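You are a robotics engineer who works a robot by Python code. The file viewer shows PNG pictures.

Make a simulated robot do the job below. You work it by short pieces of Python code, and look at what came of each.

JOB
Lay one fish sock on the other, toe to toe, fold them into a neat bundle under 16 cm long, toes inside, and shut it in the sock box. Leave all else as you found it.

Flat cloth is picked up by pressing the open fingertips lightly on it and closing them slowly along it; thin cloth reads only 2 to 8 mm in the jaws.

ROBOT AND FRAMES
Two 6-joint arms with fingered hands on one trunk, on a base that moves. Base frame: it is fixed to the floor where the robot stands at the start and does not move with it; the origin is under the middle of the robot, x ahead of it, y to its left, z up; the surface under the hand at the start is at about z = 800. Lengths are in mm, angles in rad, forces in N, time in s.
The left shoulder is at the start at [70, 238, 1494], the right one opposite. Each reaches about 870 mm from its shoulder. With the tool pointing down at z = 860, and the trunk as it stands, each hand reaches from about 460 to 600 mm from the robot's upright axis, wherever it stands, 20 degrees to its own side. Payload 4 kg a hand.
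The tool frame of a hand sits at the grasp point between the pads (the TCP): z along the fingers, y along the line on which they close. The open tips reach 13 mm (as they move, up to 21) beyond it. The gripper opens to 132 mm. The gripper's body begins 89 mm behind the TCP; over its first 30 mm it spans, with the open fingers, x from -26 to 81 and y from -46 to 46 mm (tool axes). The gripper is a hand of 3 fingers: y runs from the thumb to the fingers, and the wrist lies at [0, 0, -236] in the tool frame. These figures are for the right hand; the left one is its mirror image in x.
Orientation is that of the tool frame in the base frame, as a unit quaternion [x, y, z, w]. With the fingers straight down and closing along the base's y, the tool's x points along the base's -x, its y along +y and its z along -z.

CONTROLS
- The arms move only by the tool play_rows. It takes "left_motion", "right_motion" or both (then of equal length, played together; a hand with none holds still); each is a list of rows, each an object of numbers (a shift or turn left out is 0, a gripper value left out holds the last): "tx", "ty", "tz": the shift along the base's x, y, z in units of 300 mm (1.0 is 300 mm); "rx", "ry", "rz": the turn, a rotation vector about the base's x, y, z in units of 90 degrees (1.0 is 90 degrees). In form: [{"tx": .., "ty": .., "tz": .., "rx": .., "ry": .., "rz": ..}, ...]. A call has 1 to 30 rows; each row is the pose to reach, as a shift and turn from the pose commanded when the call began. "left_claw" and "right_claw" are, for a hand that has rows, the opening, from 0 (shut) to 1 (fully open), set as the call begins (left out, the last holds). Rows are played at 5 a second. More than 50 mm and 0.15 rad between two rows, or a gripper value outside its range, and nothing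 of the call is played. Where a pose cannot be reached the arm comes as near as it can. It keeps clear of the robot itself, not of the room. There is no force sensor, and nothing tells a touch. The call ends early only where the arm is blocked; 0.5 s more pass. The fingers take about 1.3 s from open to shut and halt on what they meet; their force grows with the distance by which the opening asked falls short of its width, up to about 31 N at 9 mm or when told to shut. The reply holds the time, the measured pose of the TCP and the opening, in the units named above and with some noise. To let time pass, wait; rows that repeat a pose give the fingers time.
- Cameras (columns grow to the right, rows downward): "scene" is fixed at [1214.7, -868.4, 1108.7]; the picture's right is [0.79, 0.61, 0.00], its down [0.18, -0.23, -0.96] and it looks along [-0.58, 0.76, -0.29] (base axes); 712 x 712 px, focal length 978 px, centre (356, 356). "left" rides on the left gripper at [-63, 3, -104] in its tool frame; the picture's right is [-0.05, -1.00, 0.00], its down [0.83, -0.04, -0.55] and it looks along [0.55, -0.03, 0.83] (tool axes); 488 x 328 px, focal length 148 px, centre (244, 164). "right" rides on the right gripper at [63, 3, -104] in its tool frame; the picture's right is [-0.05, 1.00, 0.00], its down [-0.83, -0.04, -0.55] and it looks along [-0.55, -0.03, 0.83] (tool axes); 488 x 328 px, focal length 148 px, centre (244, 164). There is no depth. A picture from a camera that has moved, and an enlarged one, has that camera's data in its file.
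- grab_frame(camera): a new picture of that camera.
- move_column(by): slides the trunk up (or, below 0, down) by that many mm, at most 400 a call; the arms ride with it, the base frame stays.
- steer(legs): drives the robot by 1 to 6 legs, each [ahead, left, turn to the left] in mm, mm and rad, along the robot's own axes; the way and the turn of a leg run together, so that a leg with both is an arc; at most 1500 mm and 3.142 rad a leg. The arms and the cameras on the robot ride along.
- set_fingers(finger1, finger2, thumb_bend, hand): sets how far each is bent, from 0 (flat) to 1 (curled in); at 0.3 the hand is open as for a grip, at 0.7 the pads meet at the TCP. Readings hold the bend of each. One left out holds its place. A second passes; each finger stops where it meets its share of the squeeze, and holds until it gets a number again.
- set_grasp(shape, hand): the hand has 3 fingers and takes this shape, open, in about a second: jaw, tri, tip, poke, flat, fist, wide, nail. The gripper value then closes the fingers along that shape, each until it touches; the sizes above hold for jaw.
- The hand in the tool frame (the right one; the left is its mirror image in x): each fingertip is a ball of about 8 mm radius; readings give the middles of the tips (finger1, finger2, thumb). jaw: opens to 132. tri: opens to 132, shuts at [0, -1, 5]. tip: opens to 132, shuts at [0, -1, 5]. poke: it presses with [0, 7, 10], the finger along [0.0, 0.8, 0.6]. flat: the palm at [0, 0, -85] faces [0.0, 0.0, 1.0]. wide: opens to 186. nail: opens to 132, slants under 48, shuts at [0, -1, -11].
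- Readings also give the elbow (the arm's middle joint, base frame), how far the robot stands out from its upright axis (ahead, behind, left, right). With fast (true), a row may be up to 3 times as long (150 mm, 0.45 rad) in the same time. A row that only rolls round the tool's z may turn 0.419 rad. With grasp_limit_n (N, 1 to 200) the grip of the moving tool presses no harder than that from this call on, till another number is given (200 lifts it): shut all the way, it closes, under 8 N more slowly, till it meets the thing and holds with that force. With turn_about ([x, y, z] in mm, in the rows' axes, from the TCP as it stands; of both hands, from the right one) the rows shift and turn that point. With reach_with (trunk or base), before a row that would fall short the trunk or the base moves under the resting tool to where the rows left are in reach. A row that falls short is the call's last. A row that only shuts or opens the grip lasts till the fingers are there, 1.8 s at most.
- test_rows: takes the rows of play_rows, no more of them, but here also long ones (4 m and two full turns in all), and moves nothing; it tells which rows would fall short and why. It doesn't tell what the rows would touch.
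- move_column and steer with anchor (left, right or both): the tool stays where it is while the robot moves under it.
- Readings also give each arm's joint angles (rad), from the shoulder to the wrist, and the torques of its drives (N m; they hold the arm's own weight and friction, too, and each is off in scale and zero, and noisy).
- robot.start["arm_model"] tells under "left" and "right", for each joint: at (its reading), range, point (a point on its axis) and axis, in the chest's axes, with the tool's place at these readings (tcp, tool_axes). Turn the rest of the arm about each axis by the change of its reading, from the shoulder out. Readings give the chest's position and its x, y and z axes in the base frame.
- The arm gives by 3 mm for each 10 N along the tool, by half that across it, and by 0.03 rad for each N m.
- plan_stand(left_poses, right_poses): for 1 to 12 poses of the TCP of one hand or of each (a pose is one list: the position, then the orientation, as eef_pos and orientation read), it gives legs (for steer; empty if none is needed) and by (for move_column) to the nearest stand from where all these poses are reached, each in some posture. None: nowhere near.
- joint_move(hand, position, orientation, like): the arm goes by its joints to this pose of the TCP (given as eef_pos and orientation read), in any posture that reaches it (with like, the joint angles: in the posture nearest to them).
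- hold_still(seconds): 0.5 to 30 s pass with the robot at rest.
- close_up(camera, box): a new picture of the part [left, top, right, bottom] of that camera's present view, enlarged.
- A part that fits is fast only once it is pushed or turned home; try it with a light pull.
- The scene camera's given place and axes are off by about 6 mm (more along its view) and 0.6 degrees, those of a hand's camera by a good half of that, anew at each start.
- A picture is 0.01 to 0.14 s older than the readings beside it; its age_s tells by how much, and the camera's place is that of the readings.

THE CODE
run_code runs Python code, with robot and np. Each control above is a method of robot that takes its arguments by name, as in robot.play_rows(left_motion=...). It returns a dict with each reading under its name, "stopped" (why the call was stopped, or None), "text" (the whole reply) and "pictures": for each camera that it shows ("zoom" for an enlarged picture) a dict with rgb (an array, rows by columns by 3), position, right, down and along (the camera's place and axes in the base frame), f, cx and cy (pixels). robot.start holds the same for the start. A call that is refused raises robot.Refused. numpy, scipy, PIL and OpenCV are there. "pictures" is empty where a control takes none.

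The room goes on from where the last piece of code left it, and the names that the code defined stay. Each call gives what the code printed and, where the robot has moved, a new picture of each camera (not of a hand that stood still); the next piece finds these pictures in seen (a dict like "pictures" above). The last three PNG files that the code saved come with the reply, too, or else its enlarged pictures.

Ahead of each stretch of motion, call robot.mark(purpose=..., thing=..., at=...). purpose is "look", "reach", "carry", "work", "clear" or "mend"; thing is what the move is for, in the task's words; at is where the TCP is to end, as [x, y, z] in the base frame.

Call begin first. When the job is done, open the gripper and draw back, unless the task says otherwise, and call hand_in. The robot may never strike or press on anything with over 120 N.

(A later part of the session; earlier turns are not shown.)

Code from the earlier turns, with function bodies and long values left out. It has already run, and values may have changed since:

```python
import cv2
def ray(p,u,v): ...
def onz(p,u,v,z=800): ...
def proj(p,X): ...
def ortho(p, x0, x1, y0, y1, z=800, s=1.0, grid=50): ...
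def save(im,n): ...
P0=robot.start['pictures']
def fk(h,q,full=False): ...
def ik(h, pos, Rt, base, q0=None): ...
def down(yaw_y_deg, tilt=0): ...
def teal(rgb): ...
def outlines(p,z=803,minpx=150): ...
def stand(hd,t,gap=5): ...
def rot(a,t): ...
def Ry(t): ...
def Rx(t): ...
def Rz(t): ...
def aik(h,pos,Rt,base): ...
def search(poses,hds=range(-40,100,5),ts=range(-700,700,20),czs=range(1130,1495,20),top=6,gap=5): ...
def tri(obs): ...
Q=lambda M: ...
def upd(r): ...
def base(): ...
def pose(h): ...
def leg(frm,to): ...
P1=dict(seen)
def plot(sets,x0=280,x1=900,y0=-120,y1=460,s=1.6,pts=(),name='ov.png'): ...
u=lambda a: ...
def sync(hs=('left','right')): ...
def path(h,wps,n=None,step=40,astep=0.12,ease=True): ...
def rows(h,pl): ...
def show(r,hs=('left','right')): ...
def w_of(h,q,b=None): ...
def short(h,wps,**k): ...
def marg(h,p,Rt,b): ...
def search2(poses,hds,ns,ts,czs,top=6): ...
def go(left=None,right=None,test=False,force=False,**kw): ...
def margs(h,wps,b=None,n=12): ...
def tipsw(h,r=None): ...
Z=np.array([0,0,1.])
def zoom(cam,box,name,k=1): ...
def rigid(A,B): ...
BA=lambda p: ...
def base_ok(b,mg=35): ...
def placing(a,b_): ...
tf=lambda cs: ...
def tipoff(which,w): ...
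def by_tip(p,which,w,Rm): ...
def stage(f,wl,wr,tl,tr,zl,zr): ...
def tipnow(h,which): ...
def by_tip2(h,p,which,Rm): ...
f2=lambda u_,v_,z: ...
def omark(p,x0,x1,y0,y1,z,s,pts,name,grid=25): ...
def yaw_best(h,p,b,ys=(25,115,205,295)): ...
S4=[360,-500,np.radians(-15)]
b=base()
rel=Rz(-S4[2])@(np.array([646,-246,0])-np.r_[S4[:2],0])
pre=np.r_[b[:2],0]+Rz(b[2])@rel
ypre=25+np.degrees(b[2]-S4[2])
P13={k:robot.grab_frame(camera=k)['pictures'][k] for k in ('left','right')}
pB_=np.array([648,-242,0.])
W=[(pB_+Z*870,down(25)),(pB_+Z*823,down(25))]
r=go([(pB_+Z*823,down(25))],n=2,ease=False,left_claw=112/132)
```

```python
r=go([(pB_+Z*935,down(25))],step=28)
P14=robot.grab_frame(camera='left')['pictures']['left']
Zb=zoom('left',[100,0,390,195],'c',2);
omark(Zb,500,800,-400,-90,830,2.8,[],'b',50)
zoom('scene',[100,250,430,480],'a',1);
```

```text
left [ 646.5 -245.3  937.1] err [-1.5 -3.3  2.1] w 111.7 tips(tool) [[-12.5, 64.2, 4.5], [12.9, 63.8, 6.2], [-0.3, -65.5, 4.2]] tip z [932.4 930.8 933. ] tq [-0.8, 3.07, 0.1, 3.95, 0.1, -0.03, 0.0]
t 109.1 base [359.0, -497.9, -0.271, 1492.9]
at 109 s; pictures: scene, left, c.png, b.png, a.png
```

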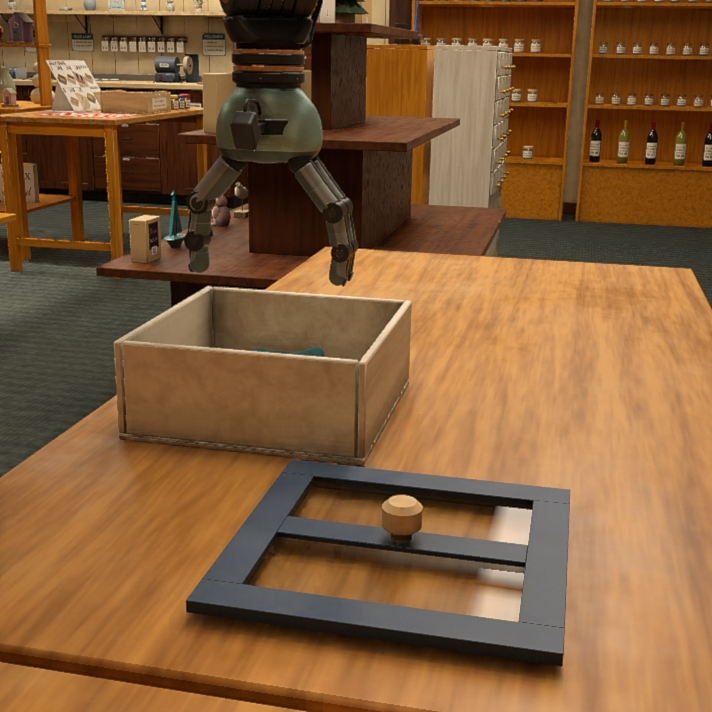

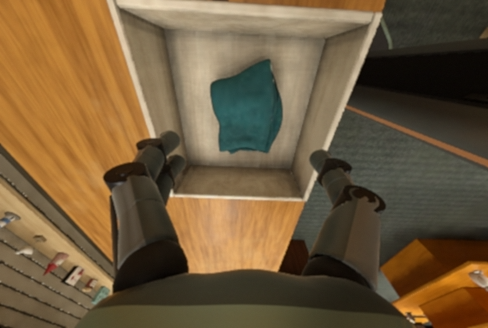

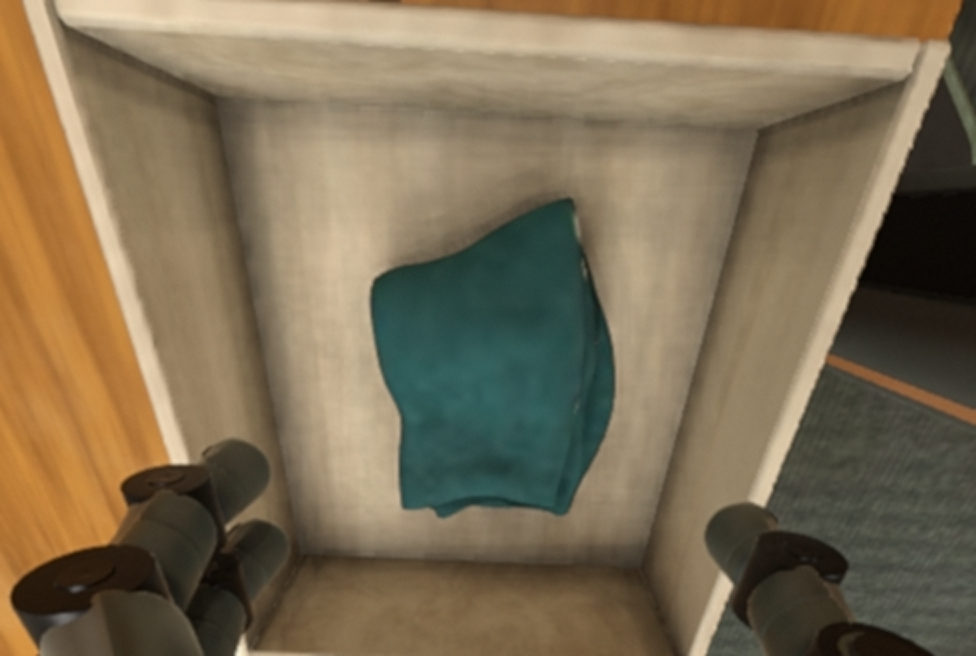

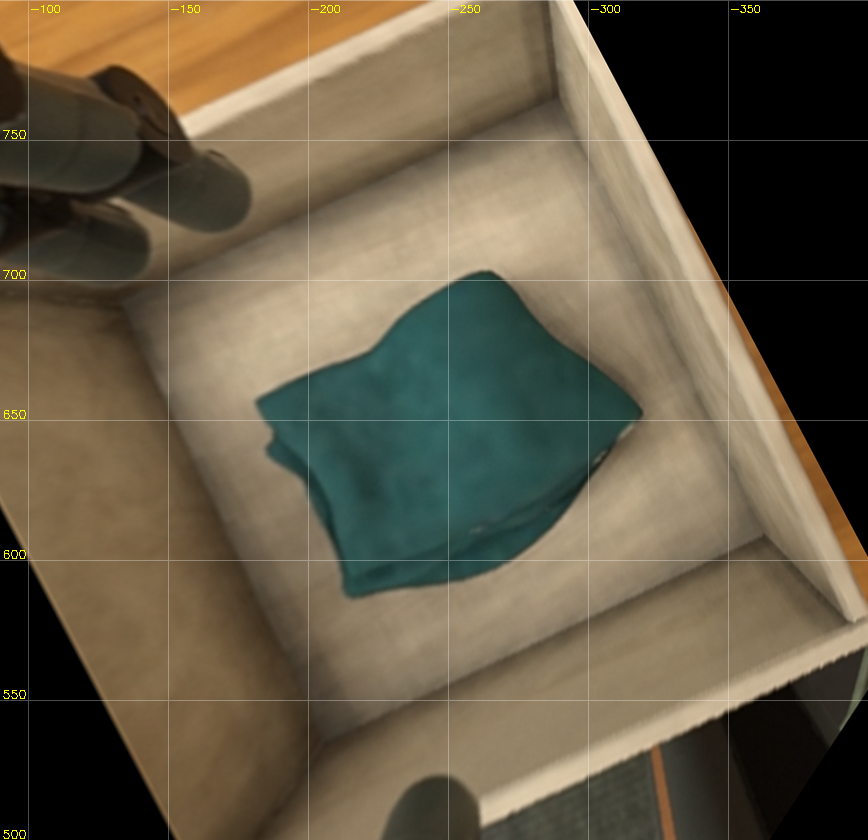

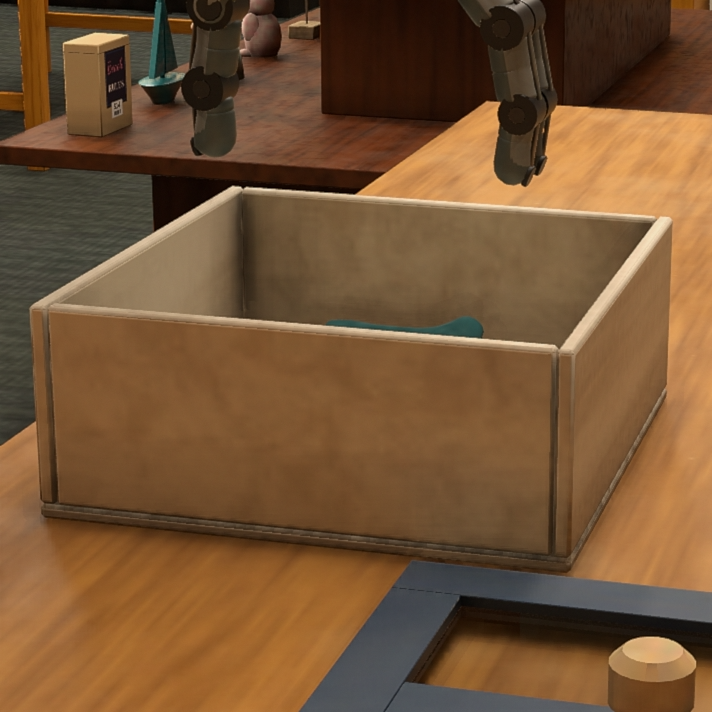

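```python
def ortho_nt(p,c,z,half=125,s=3.5,hd=25,grid=25):
    a=np.arange(half,-half,-1/s); A,B=np.meshgrid(a,a,indexing='ij')
    X=np.array([c[0],c[1],z])+A[...,None]*u(hd)+B[...,None]*u(hd+90)
    uv,w=proj(p,X); uv[w<=0]=-10
    im=cv2.remap(np.ascontiguousarray(p['rgb']),uv[...,0].astype('f4')-.5,uv[...,1].astype('f4')-.5,cv2.INTER_CUBIC)
    ov=im.copy()
    for g in range(-100,101,grid):
        k=int(round((half-g)*s)); cv2.line(ov,(0,k),(im.shape[1],k),(0,255,255),1); cv2.line(ov,(k,0),(k,im.shape[0]),(0,255,255),1)
    return cv2.addWeighted(ov,.4,im,.6,0)
Zr=robot.close_up(camera='left',box=[90,0,410,215])['pictures']['zoom']
save(ortho_nt(Zr,[647,-243],889),'a.png')
save(ortho_nt(P13['right'],[893,-402],816),'b.png')
Zs=robot.close_up(camera='scene',box=[170,370,590,712])['pictures']['zoom']
save(ortho_nt(Zs,[893,-402],816),'c.png')
```

```text
at 109 s; pictures: a.png, b.png, c.png
```

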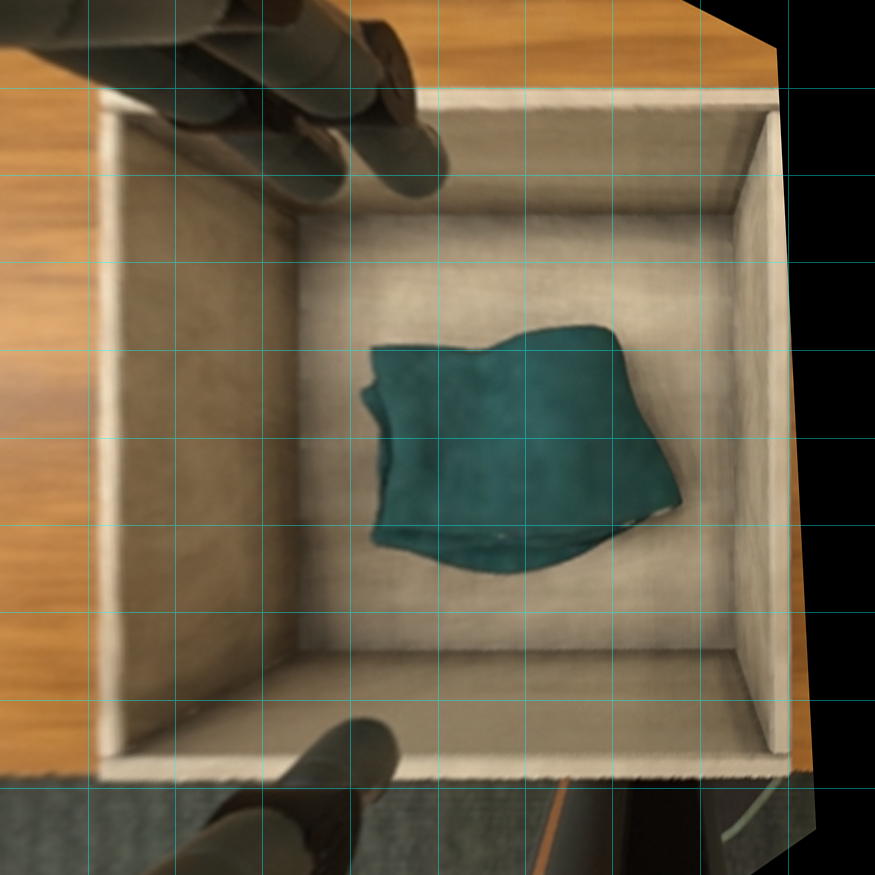

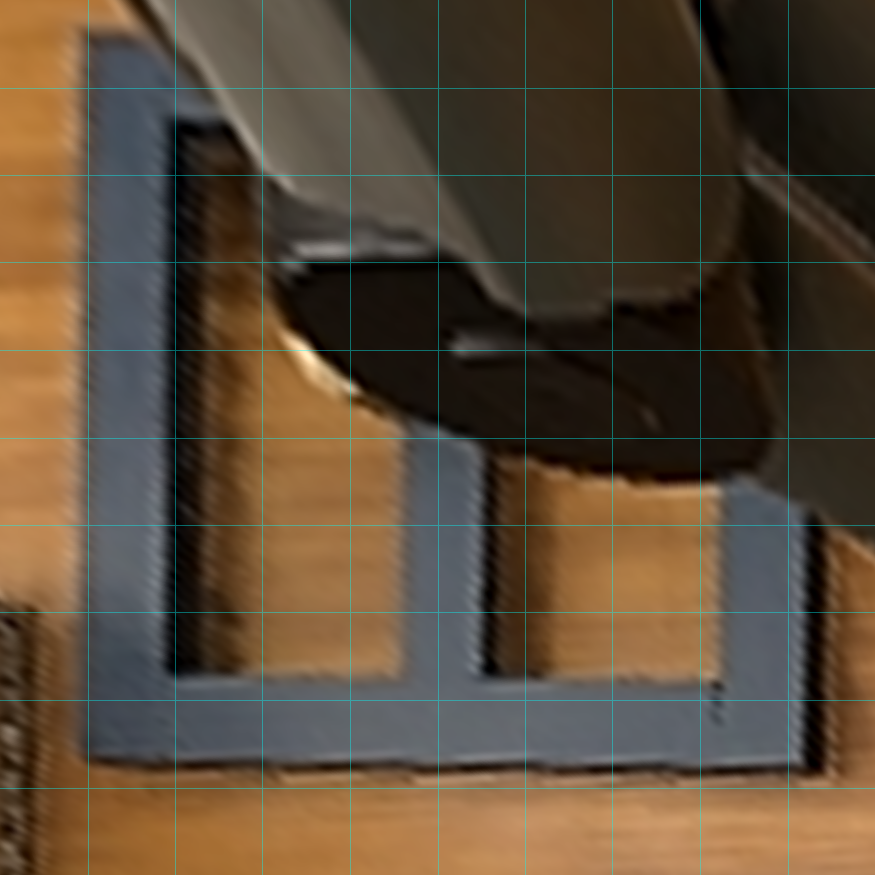

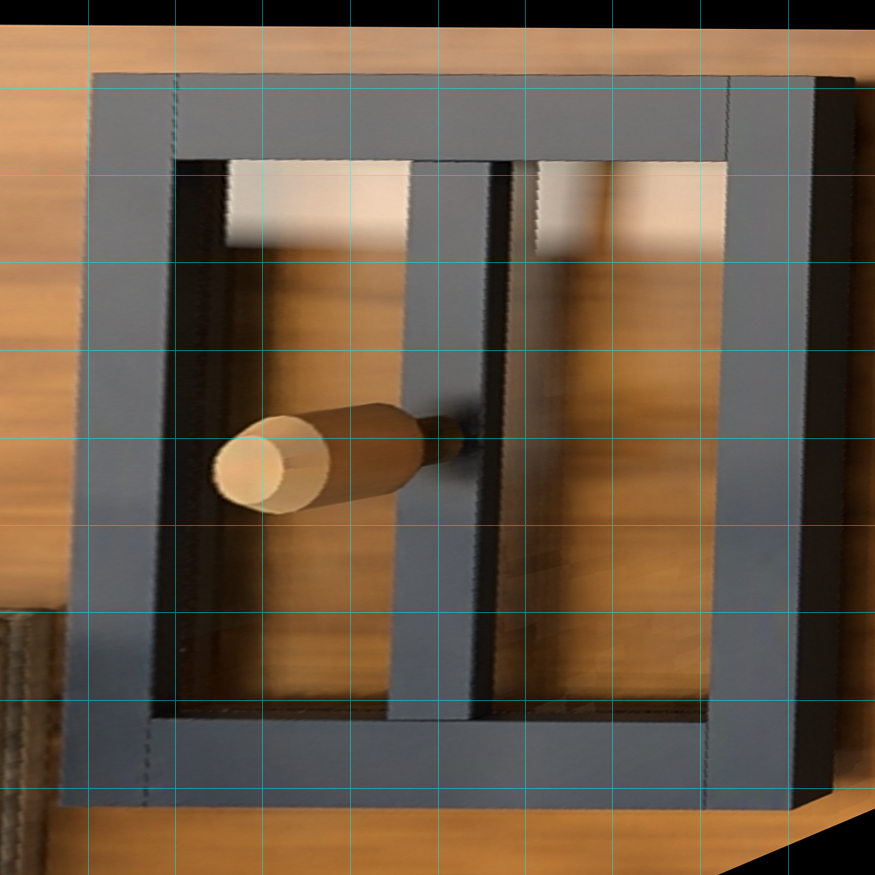

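```python
kb=np.array([895,-400,0.])
robot.mark(purpose='reach',thing='knob of the sock box lid',at=[895,-400,838])
W=[([790,-333,935],down(25)),([860,-378,910],down(25)),(kb+Z*868,down(25))]
print(margs('left',W))
r=go(W,step=36,left_claw=64/132)
P15=robot.grab_frame(camera='left')['pictures']['left']
Zl=robot.close_up(camera='left',box=[90,0,410,215])['pictures']['zoom']
save(ortho_nt(Zl,kb,816),'a.png')
zoom('scene',[300,380,520,600],'b',1);
```

```text
[np.float64(0.41), np.float64(0.45), np.float64(0.46), np.float64(0.41), np.float64(0.38), np.float64(0.36), np.float64(0.36), np.float64(0.36), np.float64(0.32), np.float64(0.27), np.float64(0.23), np.float64(0.18)]
left [ 896.1 -403.5  869.4] err [ 1.1 -3.5  1.4] w 64.0 tips(tool) [[-11.4, 39.1, 5.8], [11.8, 41.0, 4.9], [-0.6, -41.1, 4.7]] tip z [863.4 864.4 864.9] tq [10.04, 0.1, 0.16, 4.59, 0.03, -0.06, 0.04]
t 111.8 base [359.0, -497.9, -0.271, 1492.8]
at 112 s; pictures: scene, left, a.png, b.png
```

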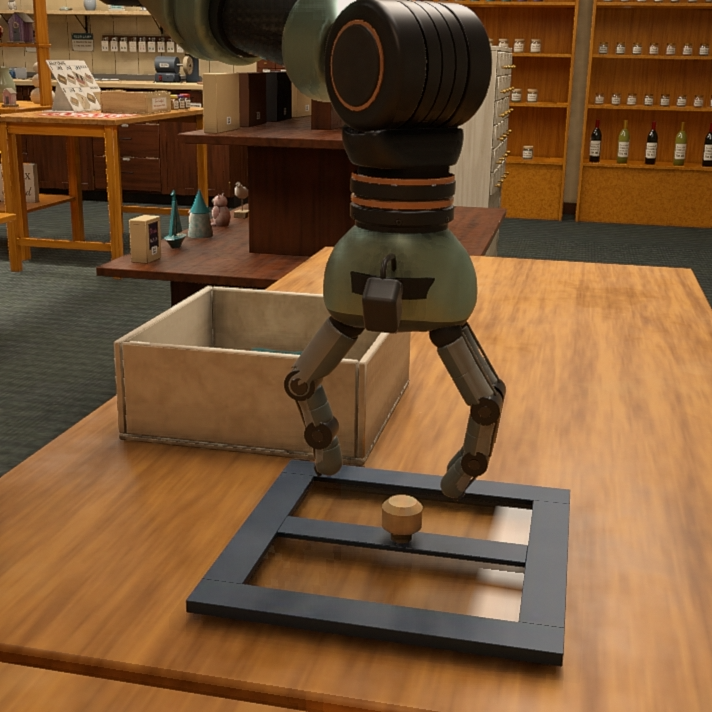

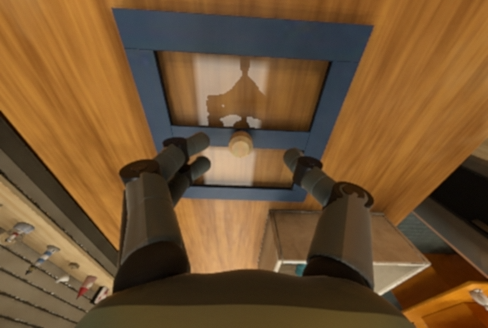

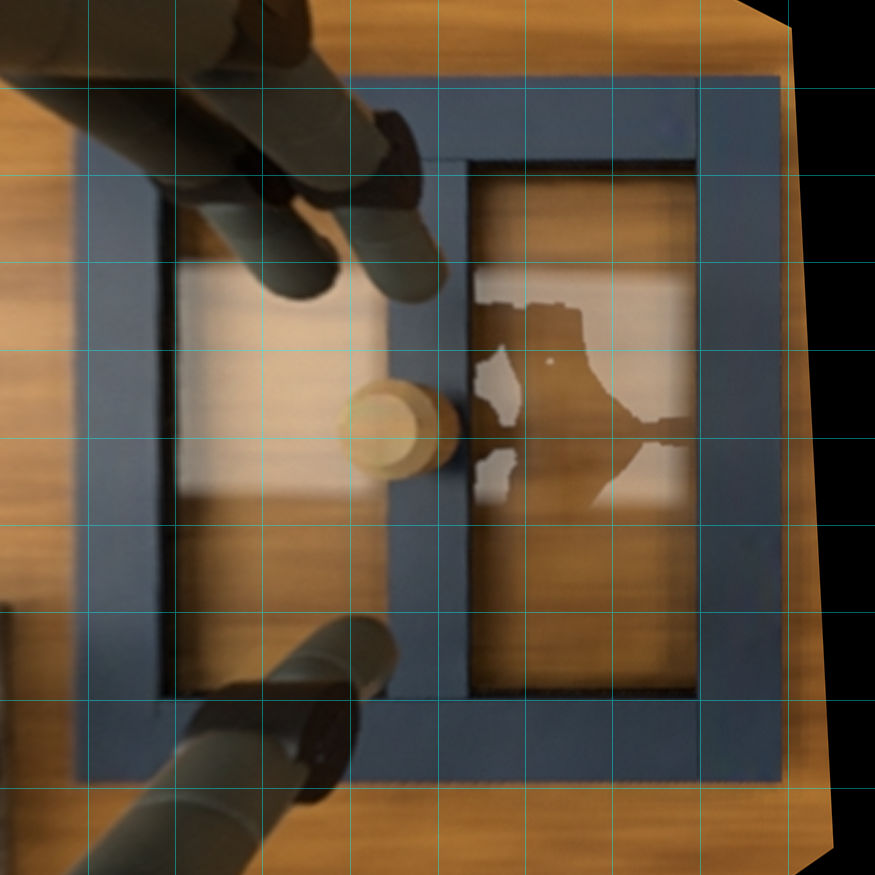

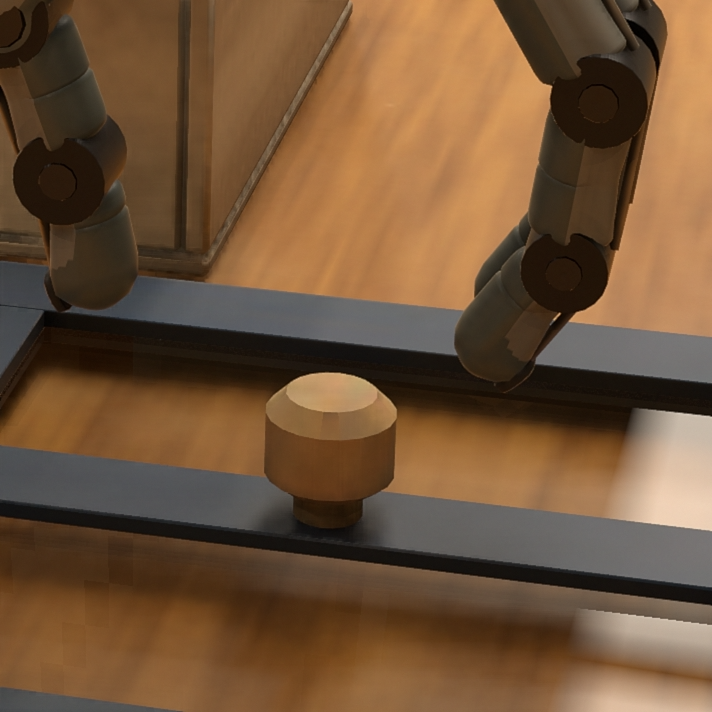

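```python
kc=kb+u(25)*2.8+u(115)*2.9
robot.mark(purpose='reach',thing='knob of the sock box lid',at=[896,-396,835])
print(margs('left',[(kc+Z*835,down(25))],n=4))
r=go([(kc+Z*835,down(25))],step=10,left_claw=44/132,grasp_limit_n=20)
zoom('scene',[320,440,480,600],'b',1); zoom('left',[180,100,310,187],'c',2);
```

```text
[np.float64(0.17), np.float64(0.16), np.float64(0.14), np.float64(0.12)]
left [ 895.3 -399.3  835.3] err [-1.  -3.1  0.3] w 44.1 tips(tool) [[-12.5, 29.6, 4.7], [11.8, 28.9, 3.6], [0.6, -30.8, 3.9]] tip z [830.5 831.7 831.5] tq [11.27, 0.08, 0.17, 4.17, 0.1, 0.12, -0.02]
t 113.1 base [359.0, -497.9, -0.271, 1492.4]
at 113 s; pictures: scene, left, b.png, c.png
```

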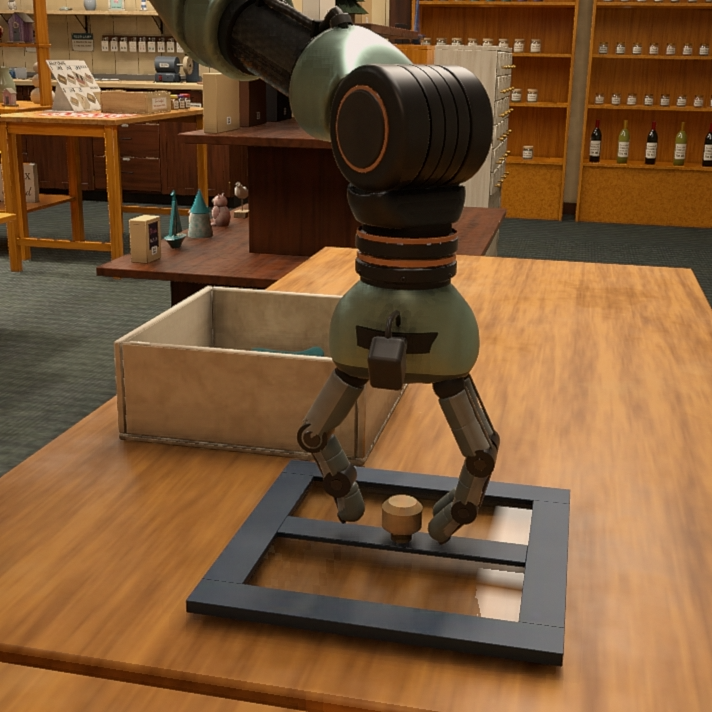

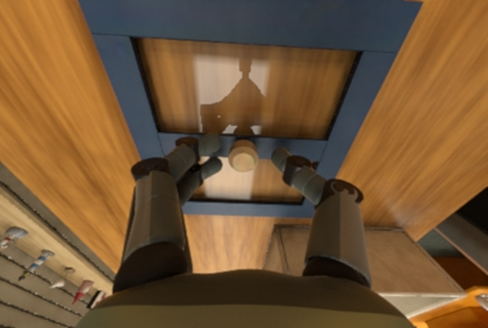

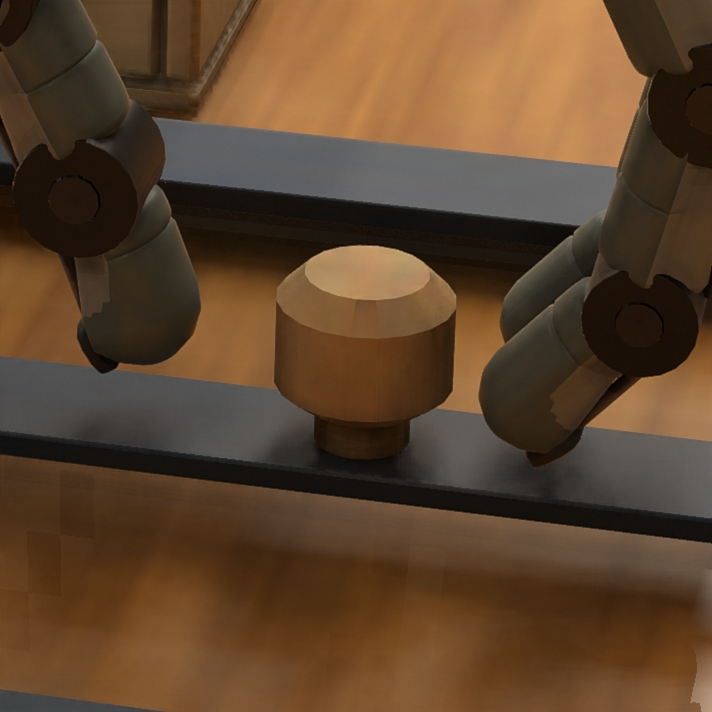

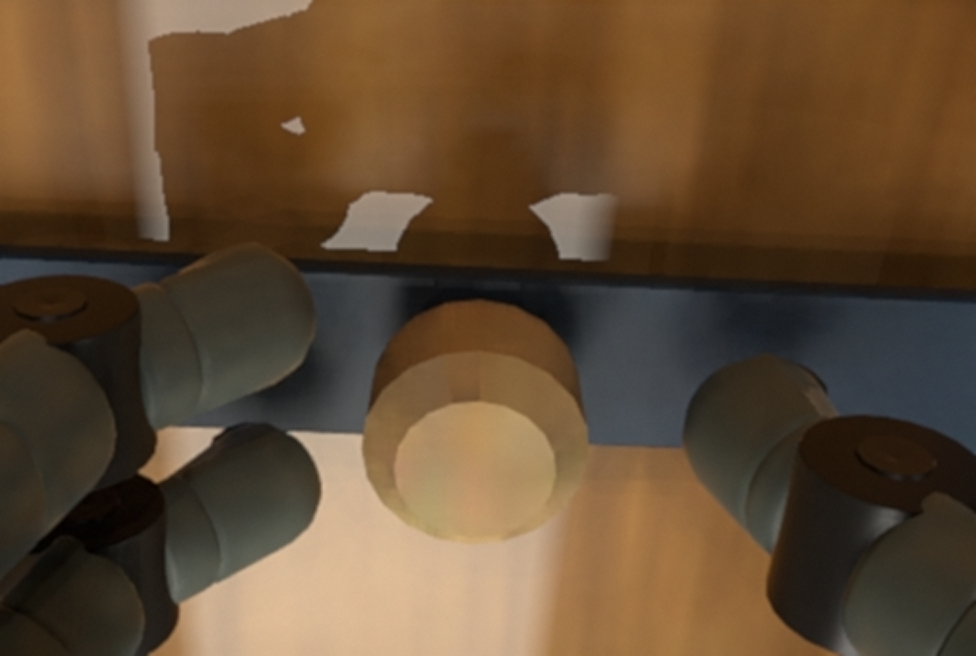

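```python
r=go([(kc+Z*835,down(25))],n=2,ease=False,left_claw=0,grasp_limit_n=22)
P16=robot.grab_frame(camera='left')['pictures']['left']; grab_pose=pose('left')
Zl=robot.close_up(camera='left',box=[60,0,440,255])['pictures']['zoom']
save(ortho_nt(Zl,kb,816),'a.png')
robot.mark(purpose='carry',thing='lid, onto the sock box',at=[648,-242,918])
r=go([(kc+Z*850,down(25)),(kc+Z*940+u(147)*25,down(25))],step=22)
zoom('scene',[150,200,590,640],'b',1);
```

```text
left [ 895.4 -399.3  835.3] err [-0.9 -3.1  0.3] w 18.3 tips(tool) [[-12.7, 15.1, 5.2], [12.2, 17.4, 5.0], [-0.2, -16.5, 3.4]] tip z [830.  830.3 831.9] tq [10.98, -0.28, 0.07, 4.36, 0.01, 0.08, 0.0]
t 115.2 base [359.0, -497.9, -0.271, 1492.4]
left [ 874.7 -384.5  939.3] err [-0.6 -1.9 -0.7] w 17.9 tips(tool) [[-12.1, 15.0, 5.1], [12.2, 17.4, 5.0], [-0.2, -16.5, 3.4]] tip z [934.1 934.3 935.9] tq [10.26, -0.2, 0.18, 5.04, -0.08, 0.08, 0.01]
t 116.9 base [359.0, -497.9, -0.271, 1492.4]
at 117 s; pictures: scene, left, a.png, b.png
```

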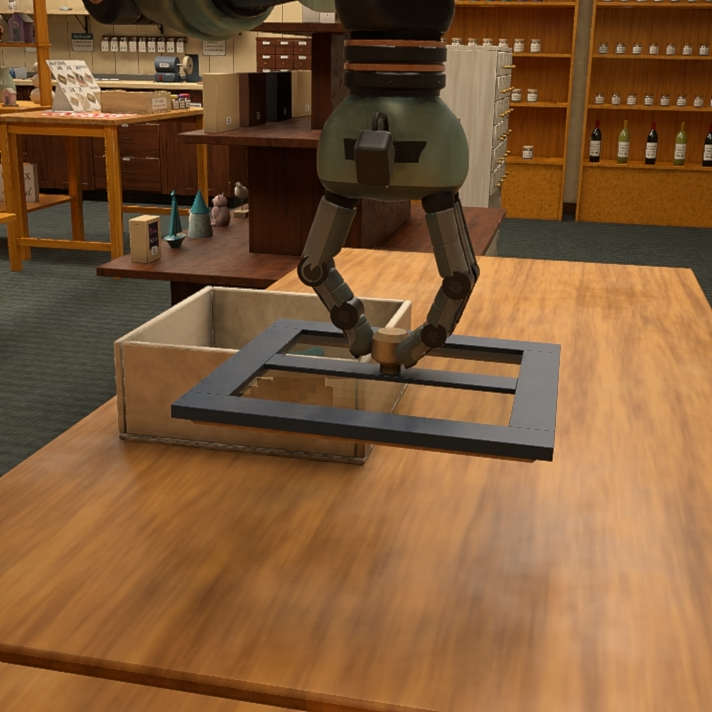

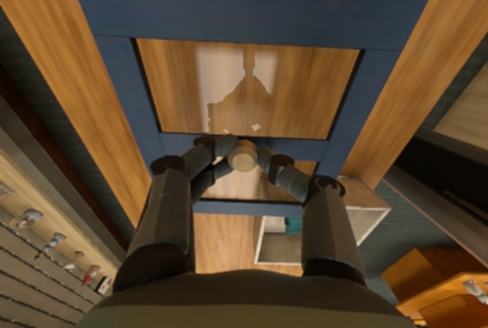

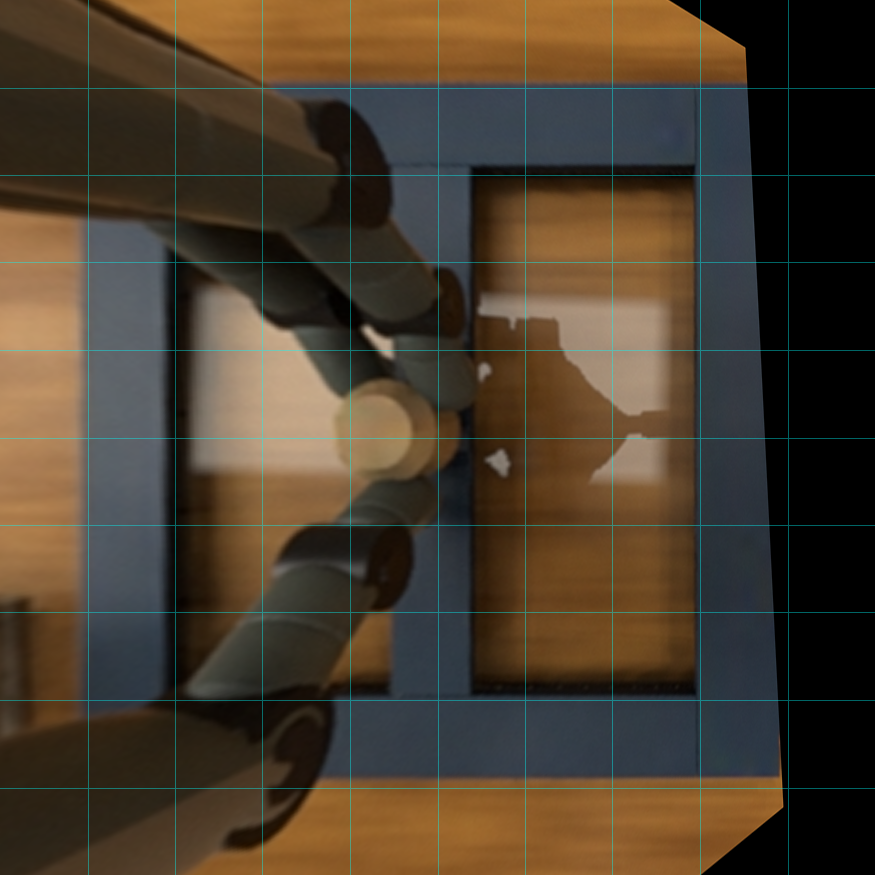

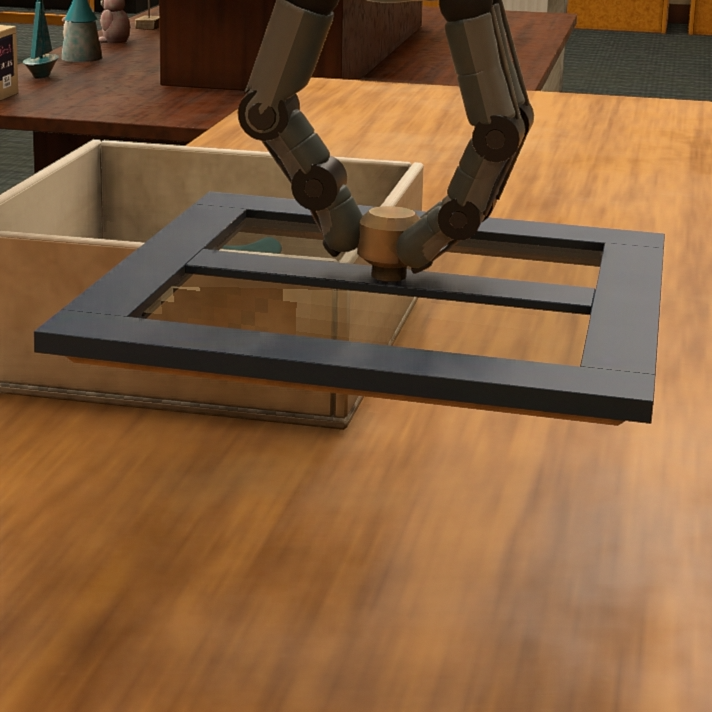

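```python
pl_=np.array([648.4,-247,0.])
W=[([760,-315,945],down(25)),(pl_+Z*940+u(-33)*15,down(25)),(pl_+Z*932,down(25))]
print(margs('left',W))
r=go(W,step=28)
Zs=zoom('scene',[95,215,435,465],'a',1)
zoom('scene',[320,255,430,400],'b',1)
P17=robot.grab_frame(camera='left')['pictures']['left']
Zl=zoom('left',[60,0,440,255],'c',2)
```

```text
[np.float64(0.34), np.float64(0.33), np.float64(0.32), np.float64(0.32), np.float64(0.33), np.float64(0.34), np.float64(0.37), np.float64(0.41), np.float64(0.45), np.float64(0.41), np.float64(0.39), np.float64(0.39)]
left [ 648.9 -248.3  934.3] err [ 0.5 -1.3  2.3] w 17.8 tips(tool) [[-12.1, 15.0, 5.1], [12.2, 17.4, 5.0], [-0.2, -16.5, 3.4]] tip z [929.2 929.3 930.9] tq [-1.14, 3.2, 0.19, 4.99, 0.11, 0.07, 0.05]
t 119.6 base [359.0, -497.9, -0.271, 1491.9]
at 120 s; pictures: scene, left, a.png, b.png, c.png
```

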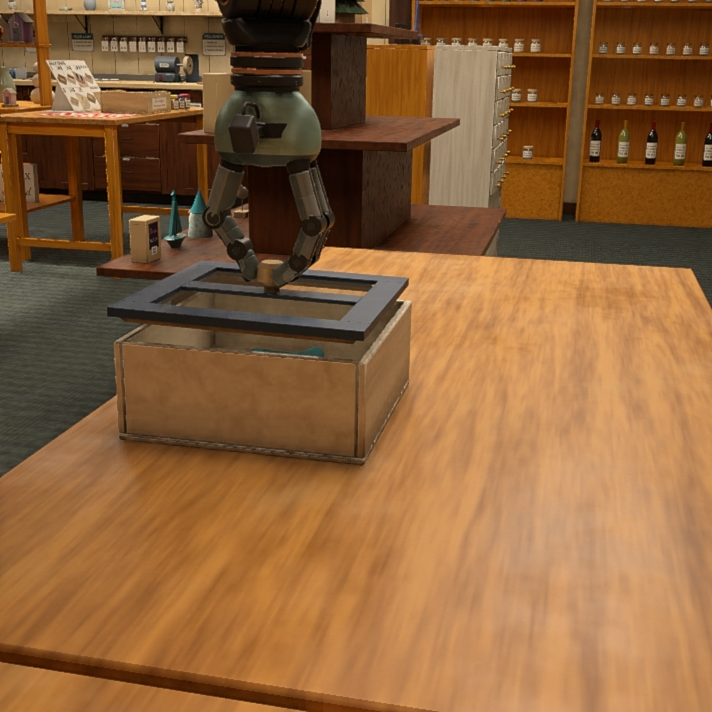

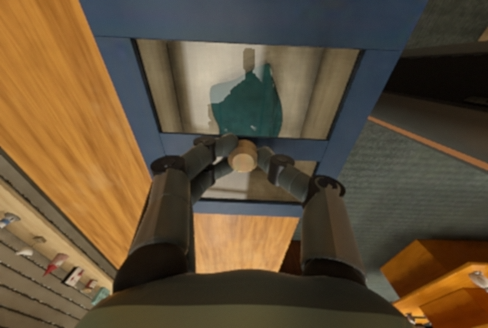

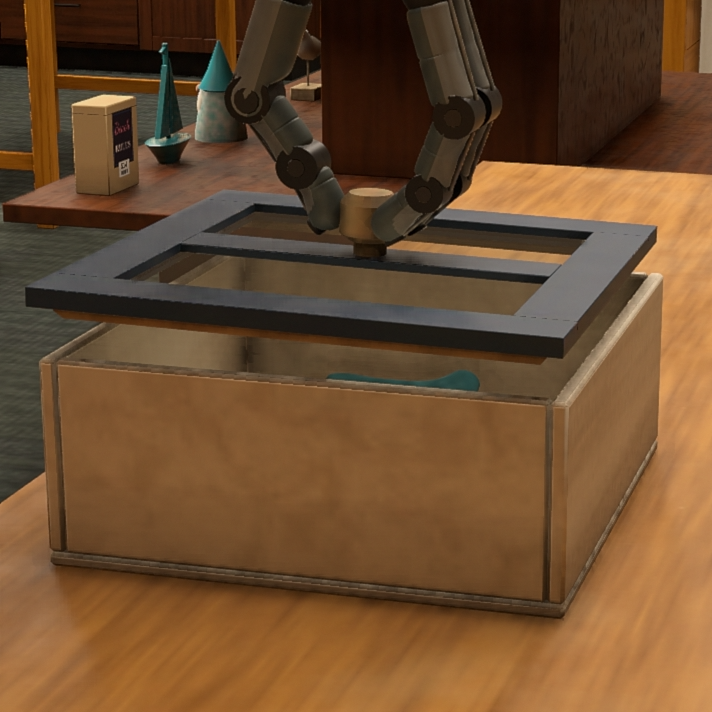

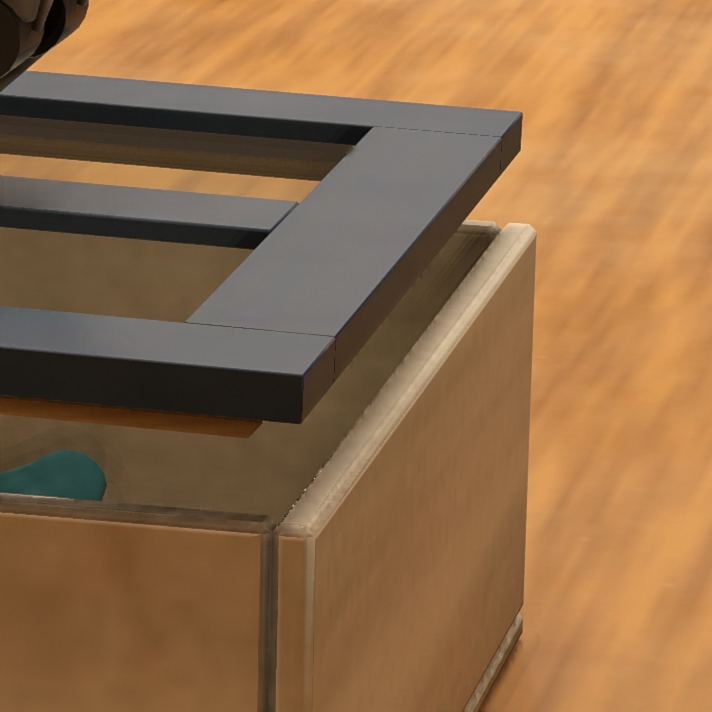

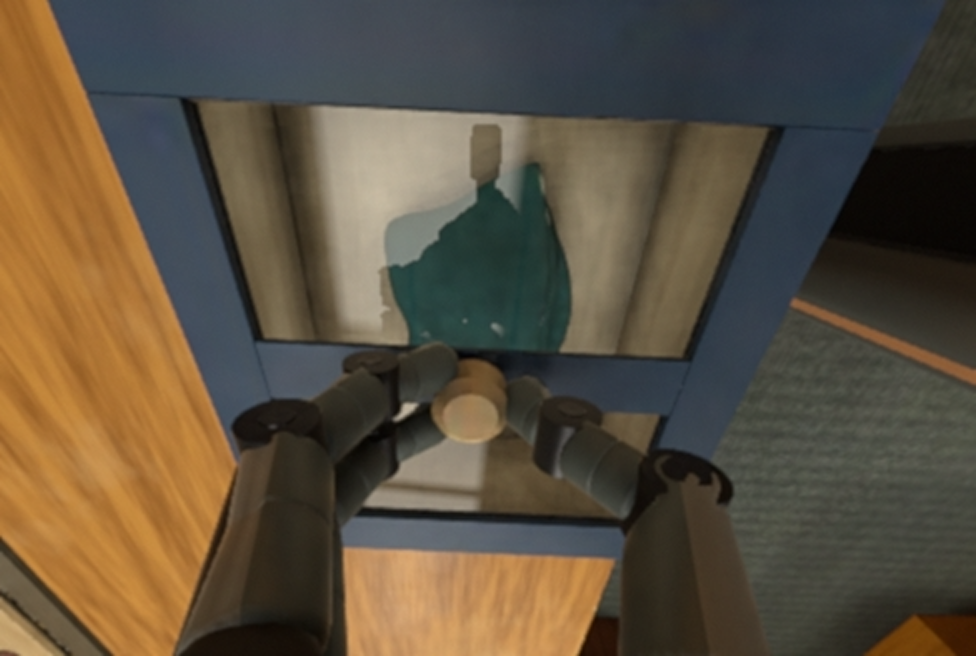

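```python
pl2=pl_+u(25)*2.6+u(115)*1.8
r=go([(pl2+Z*927,down(25)),(pl2+Z*915,down(25))],n=6,ease=False)
zoom('scene',[95,215,435,465],'a',1)
zoom('scene',[320,270,430,400],'b',1)
zoom('scene',[100,290,200,390],'c',1);
```

```text
left [ 649.  -244.9  916.9] err [-1.  -0.6  1.9] w 17.8 tips(tool) [[-12.1, 15.0, 5.1], [12.2, 17.4, 5.0], [-0.2, -16.5, 3.4]] tip z [911.7 911.9 913.5] tq [-1.35, 2.56, 0.27, 4.75, -0.01, 0.03, 0.0]
t 121.0 base [359.0, -497.9, -0.271, 1491.9]
at 121 s; pictures: scene, left, a.png, b.png, c.png
```

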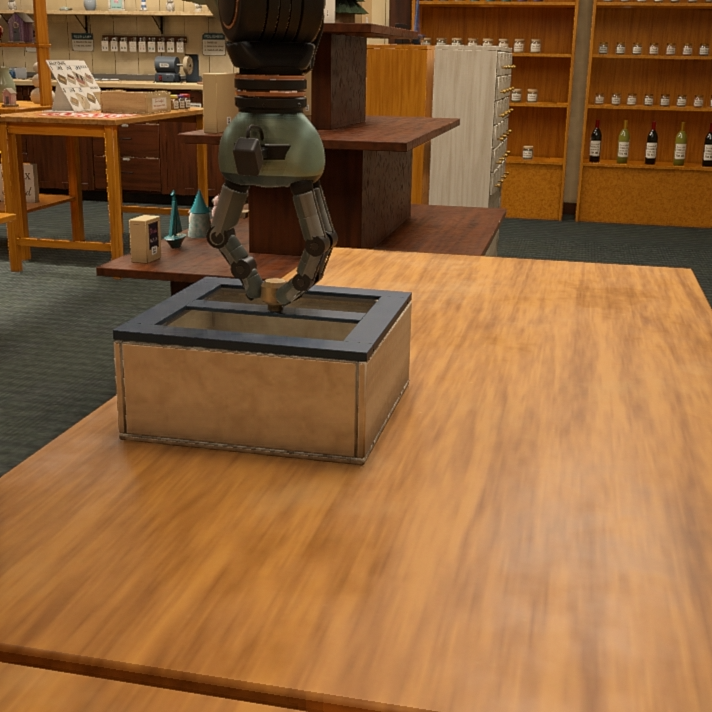

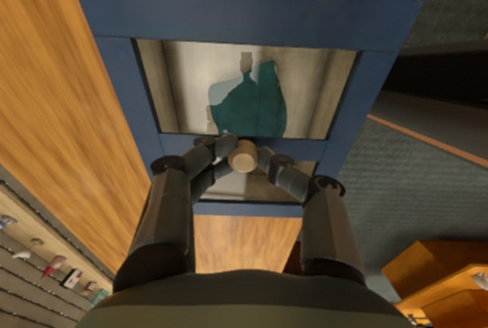

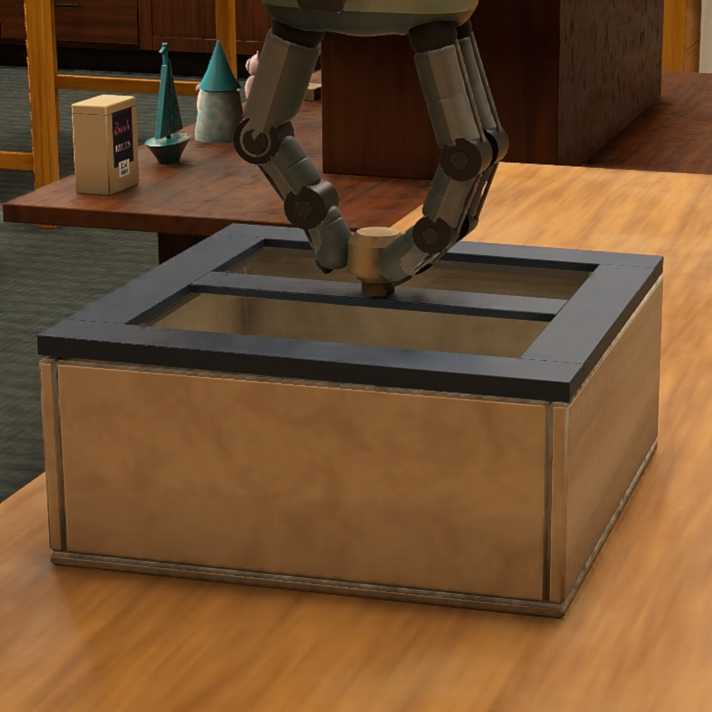

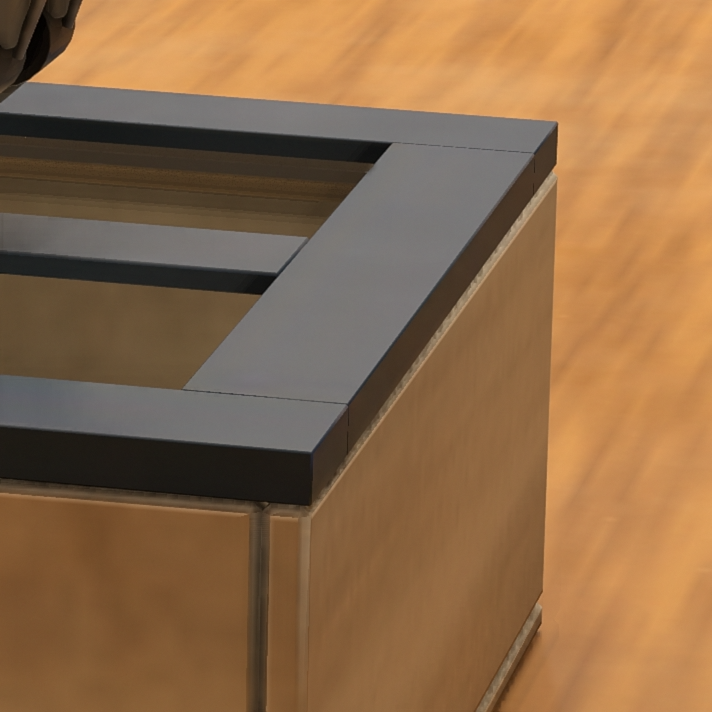

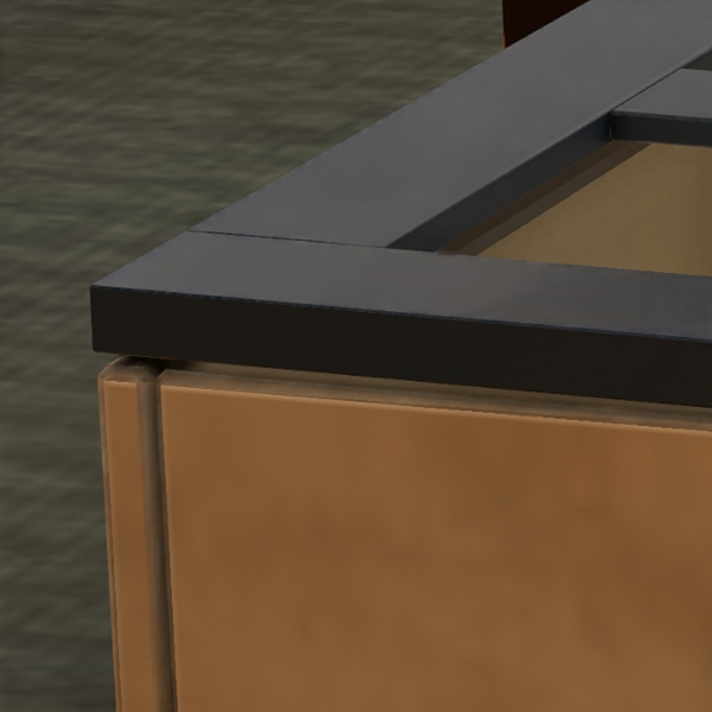

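```python
r=go([(pl2+Z*913,down(25))],n=1,ease=False)
robot.mark(purpose='clear',thing='lid of the sock box',at=[625,-245,1015])
r=go([(pl2+Z*913.5,down(25))],n=1,ease=False,left_claw=70/132,quiet=True)
W=[(pl2+Z*965,down(25)),(pl2+Z*1015+[-5,15,0],down(25))]
print(margs('left',W))
r=go(W,step=30)
zoom('scene',[95,215,435,465],'a',1)
zoom('scene',[320,270,430,400],'b',1)
Zl=zoom('left',[140,20,350,161],'c',2)
```

```text
left [ 649.7 -246.   914.4] err [-0.3 -1.7  1.4] w 17.9 tips(tool) [[-12.1, 15.0, 5.1], [11.8, 16.9, 5.1], [-0.2, -16.5, 3.4]] tip z [909.2 909.3 911. ] tq [-0.74, 2.35, 0.11, 3.82, 0.17, 0.27, -0.02]
t 121.5 base [359.0, -497.9, -0.271, 1492.0]
[np.float64(0.44), np.float64(0.41), np.float64(0.38), np.float64(0.35), np.float64(0.32), np.float64(0.29), np.float64(0.25), np.float64(0.23), np.float64(0.2), np.float64(0.17), np.float64(0.15), np.float64(0.13)]
left [ 645.  -230.8 1016.7] err [ 0.  -1.5  1.7] w 69.2 tips(tool) [[-11.8, 43.4, 5.1], [11.5, 43.0, 5.6], [-0.1, -43.4, 4.0]] tip z [1011.5 1011.  1012.8] tq [-0.33, 4.61, 0.13, 3.34, 0.09, 0.14, -0.01]
t 124.5 base [359.0, -497.9, -0.271, 1491.4]
at 125 s; pictures: scene, left, a.png, b.png, c.png
```

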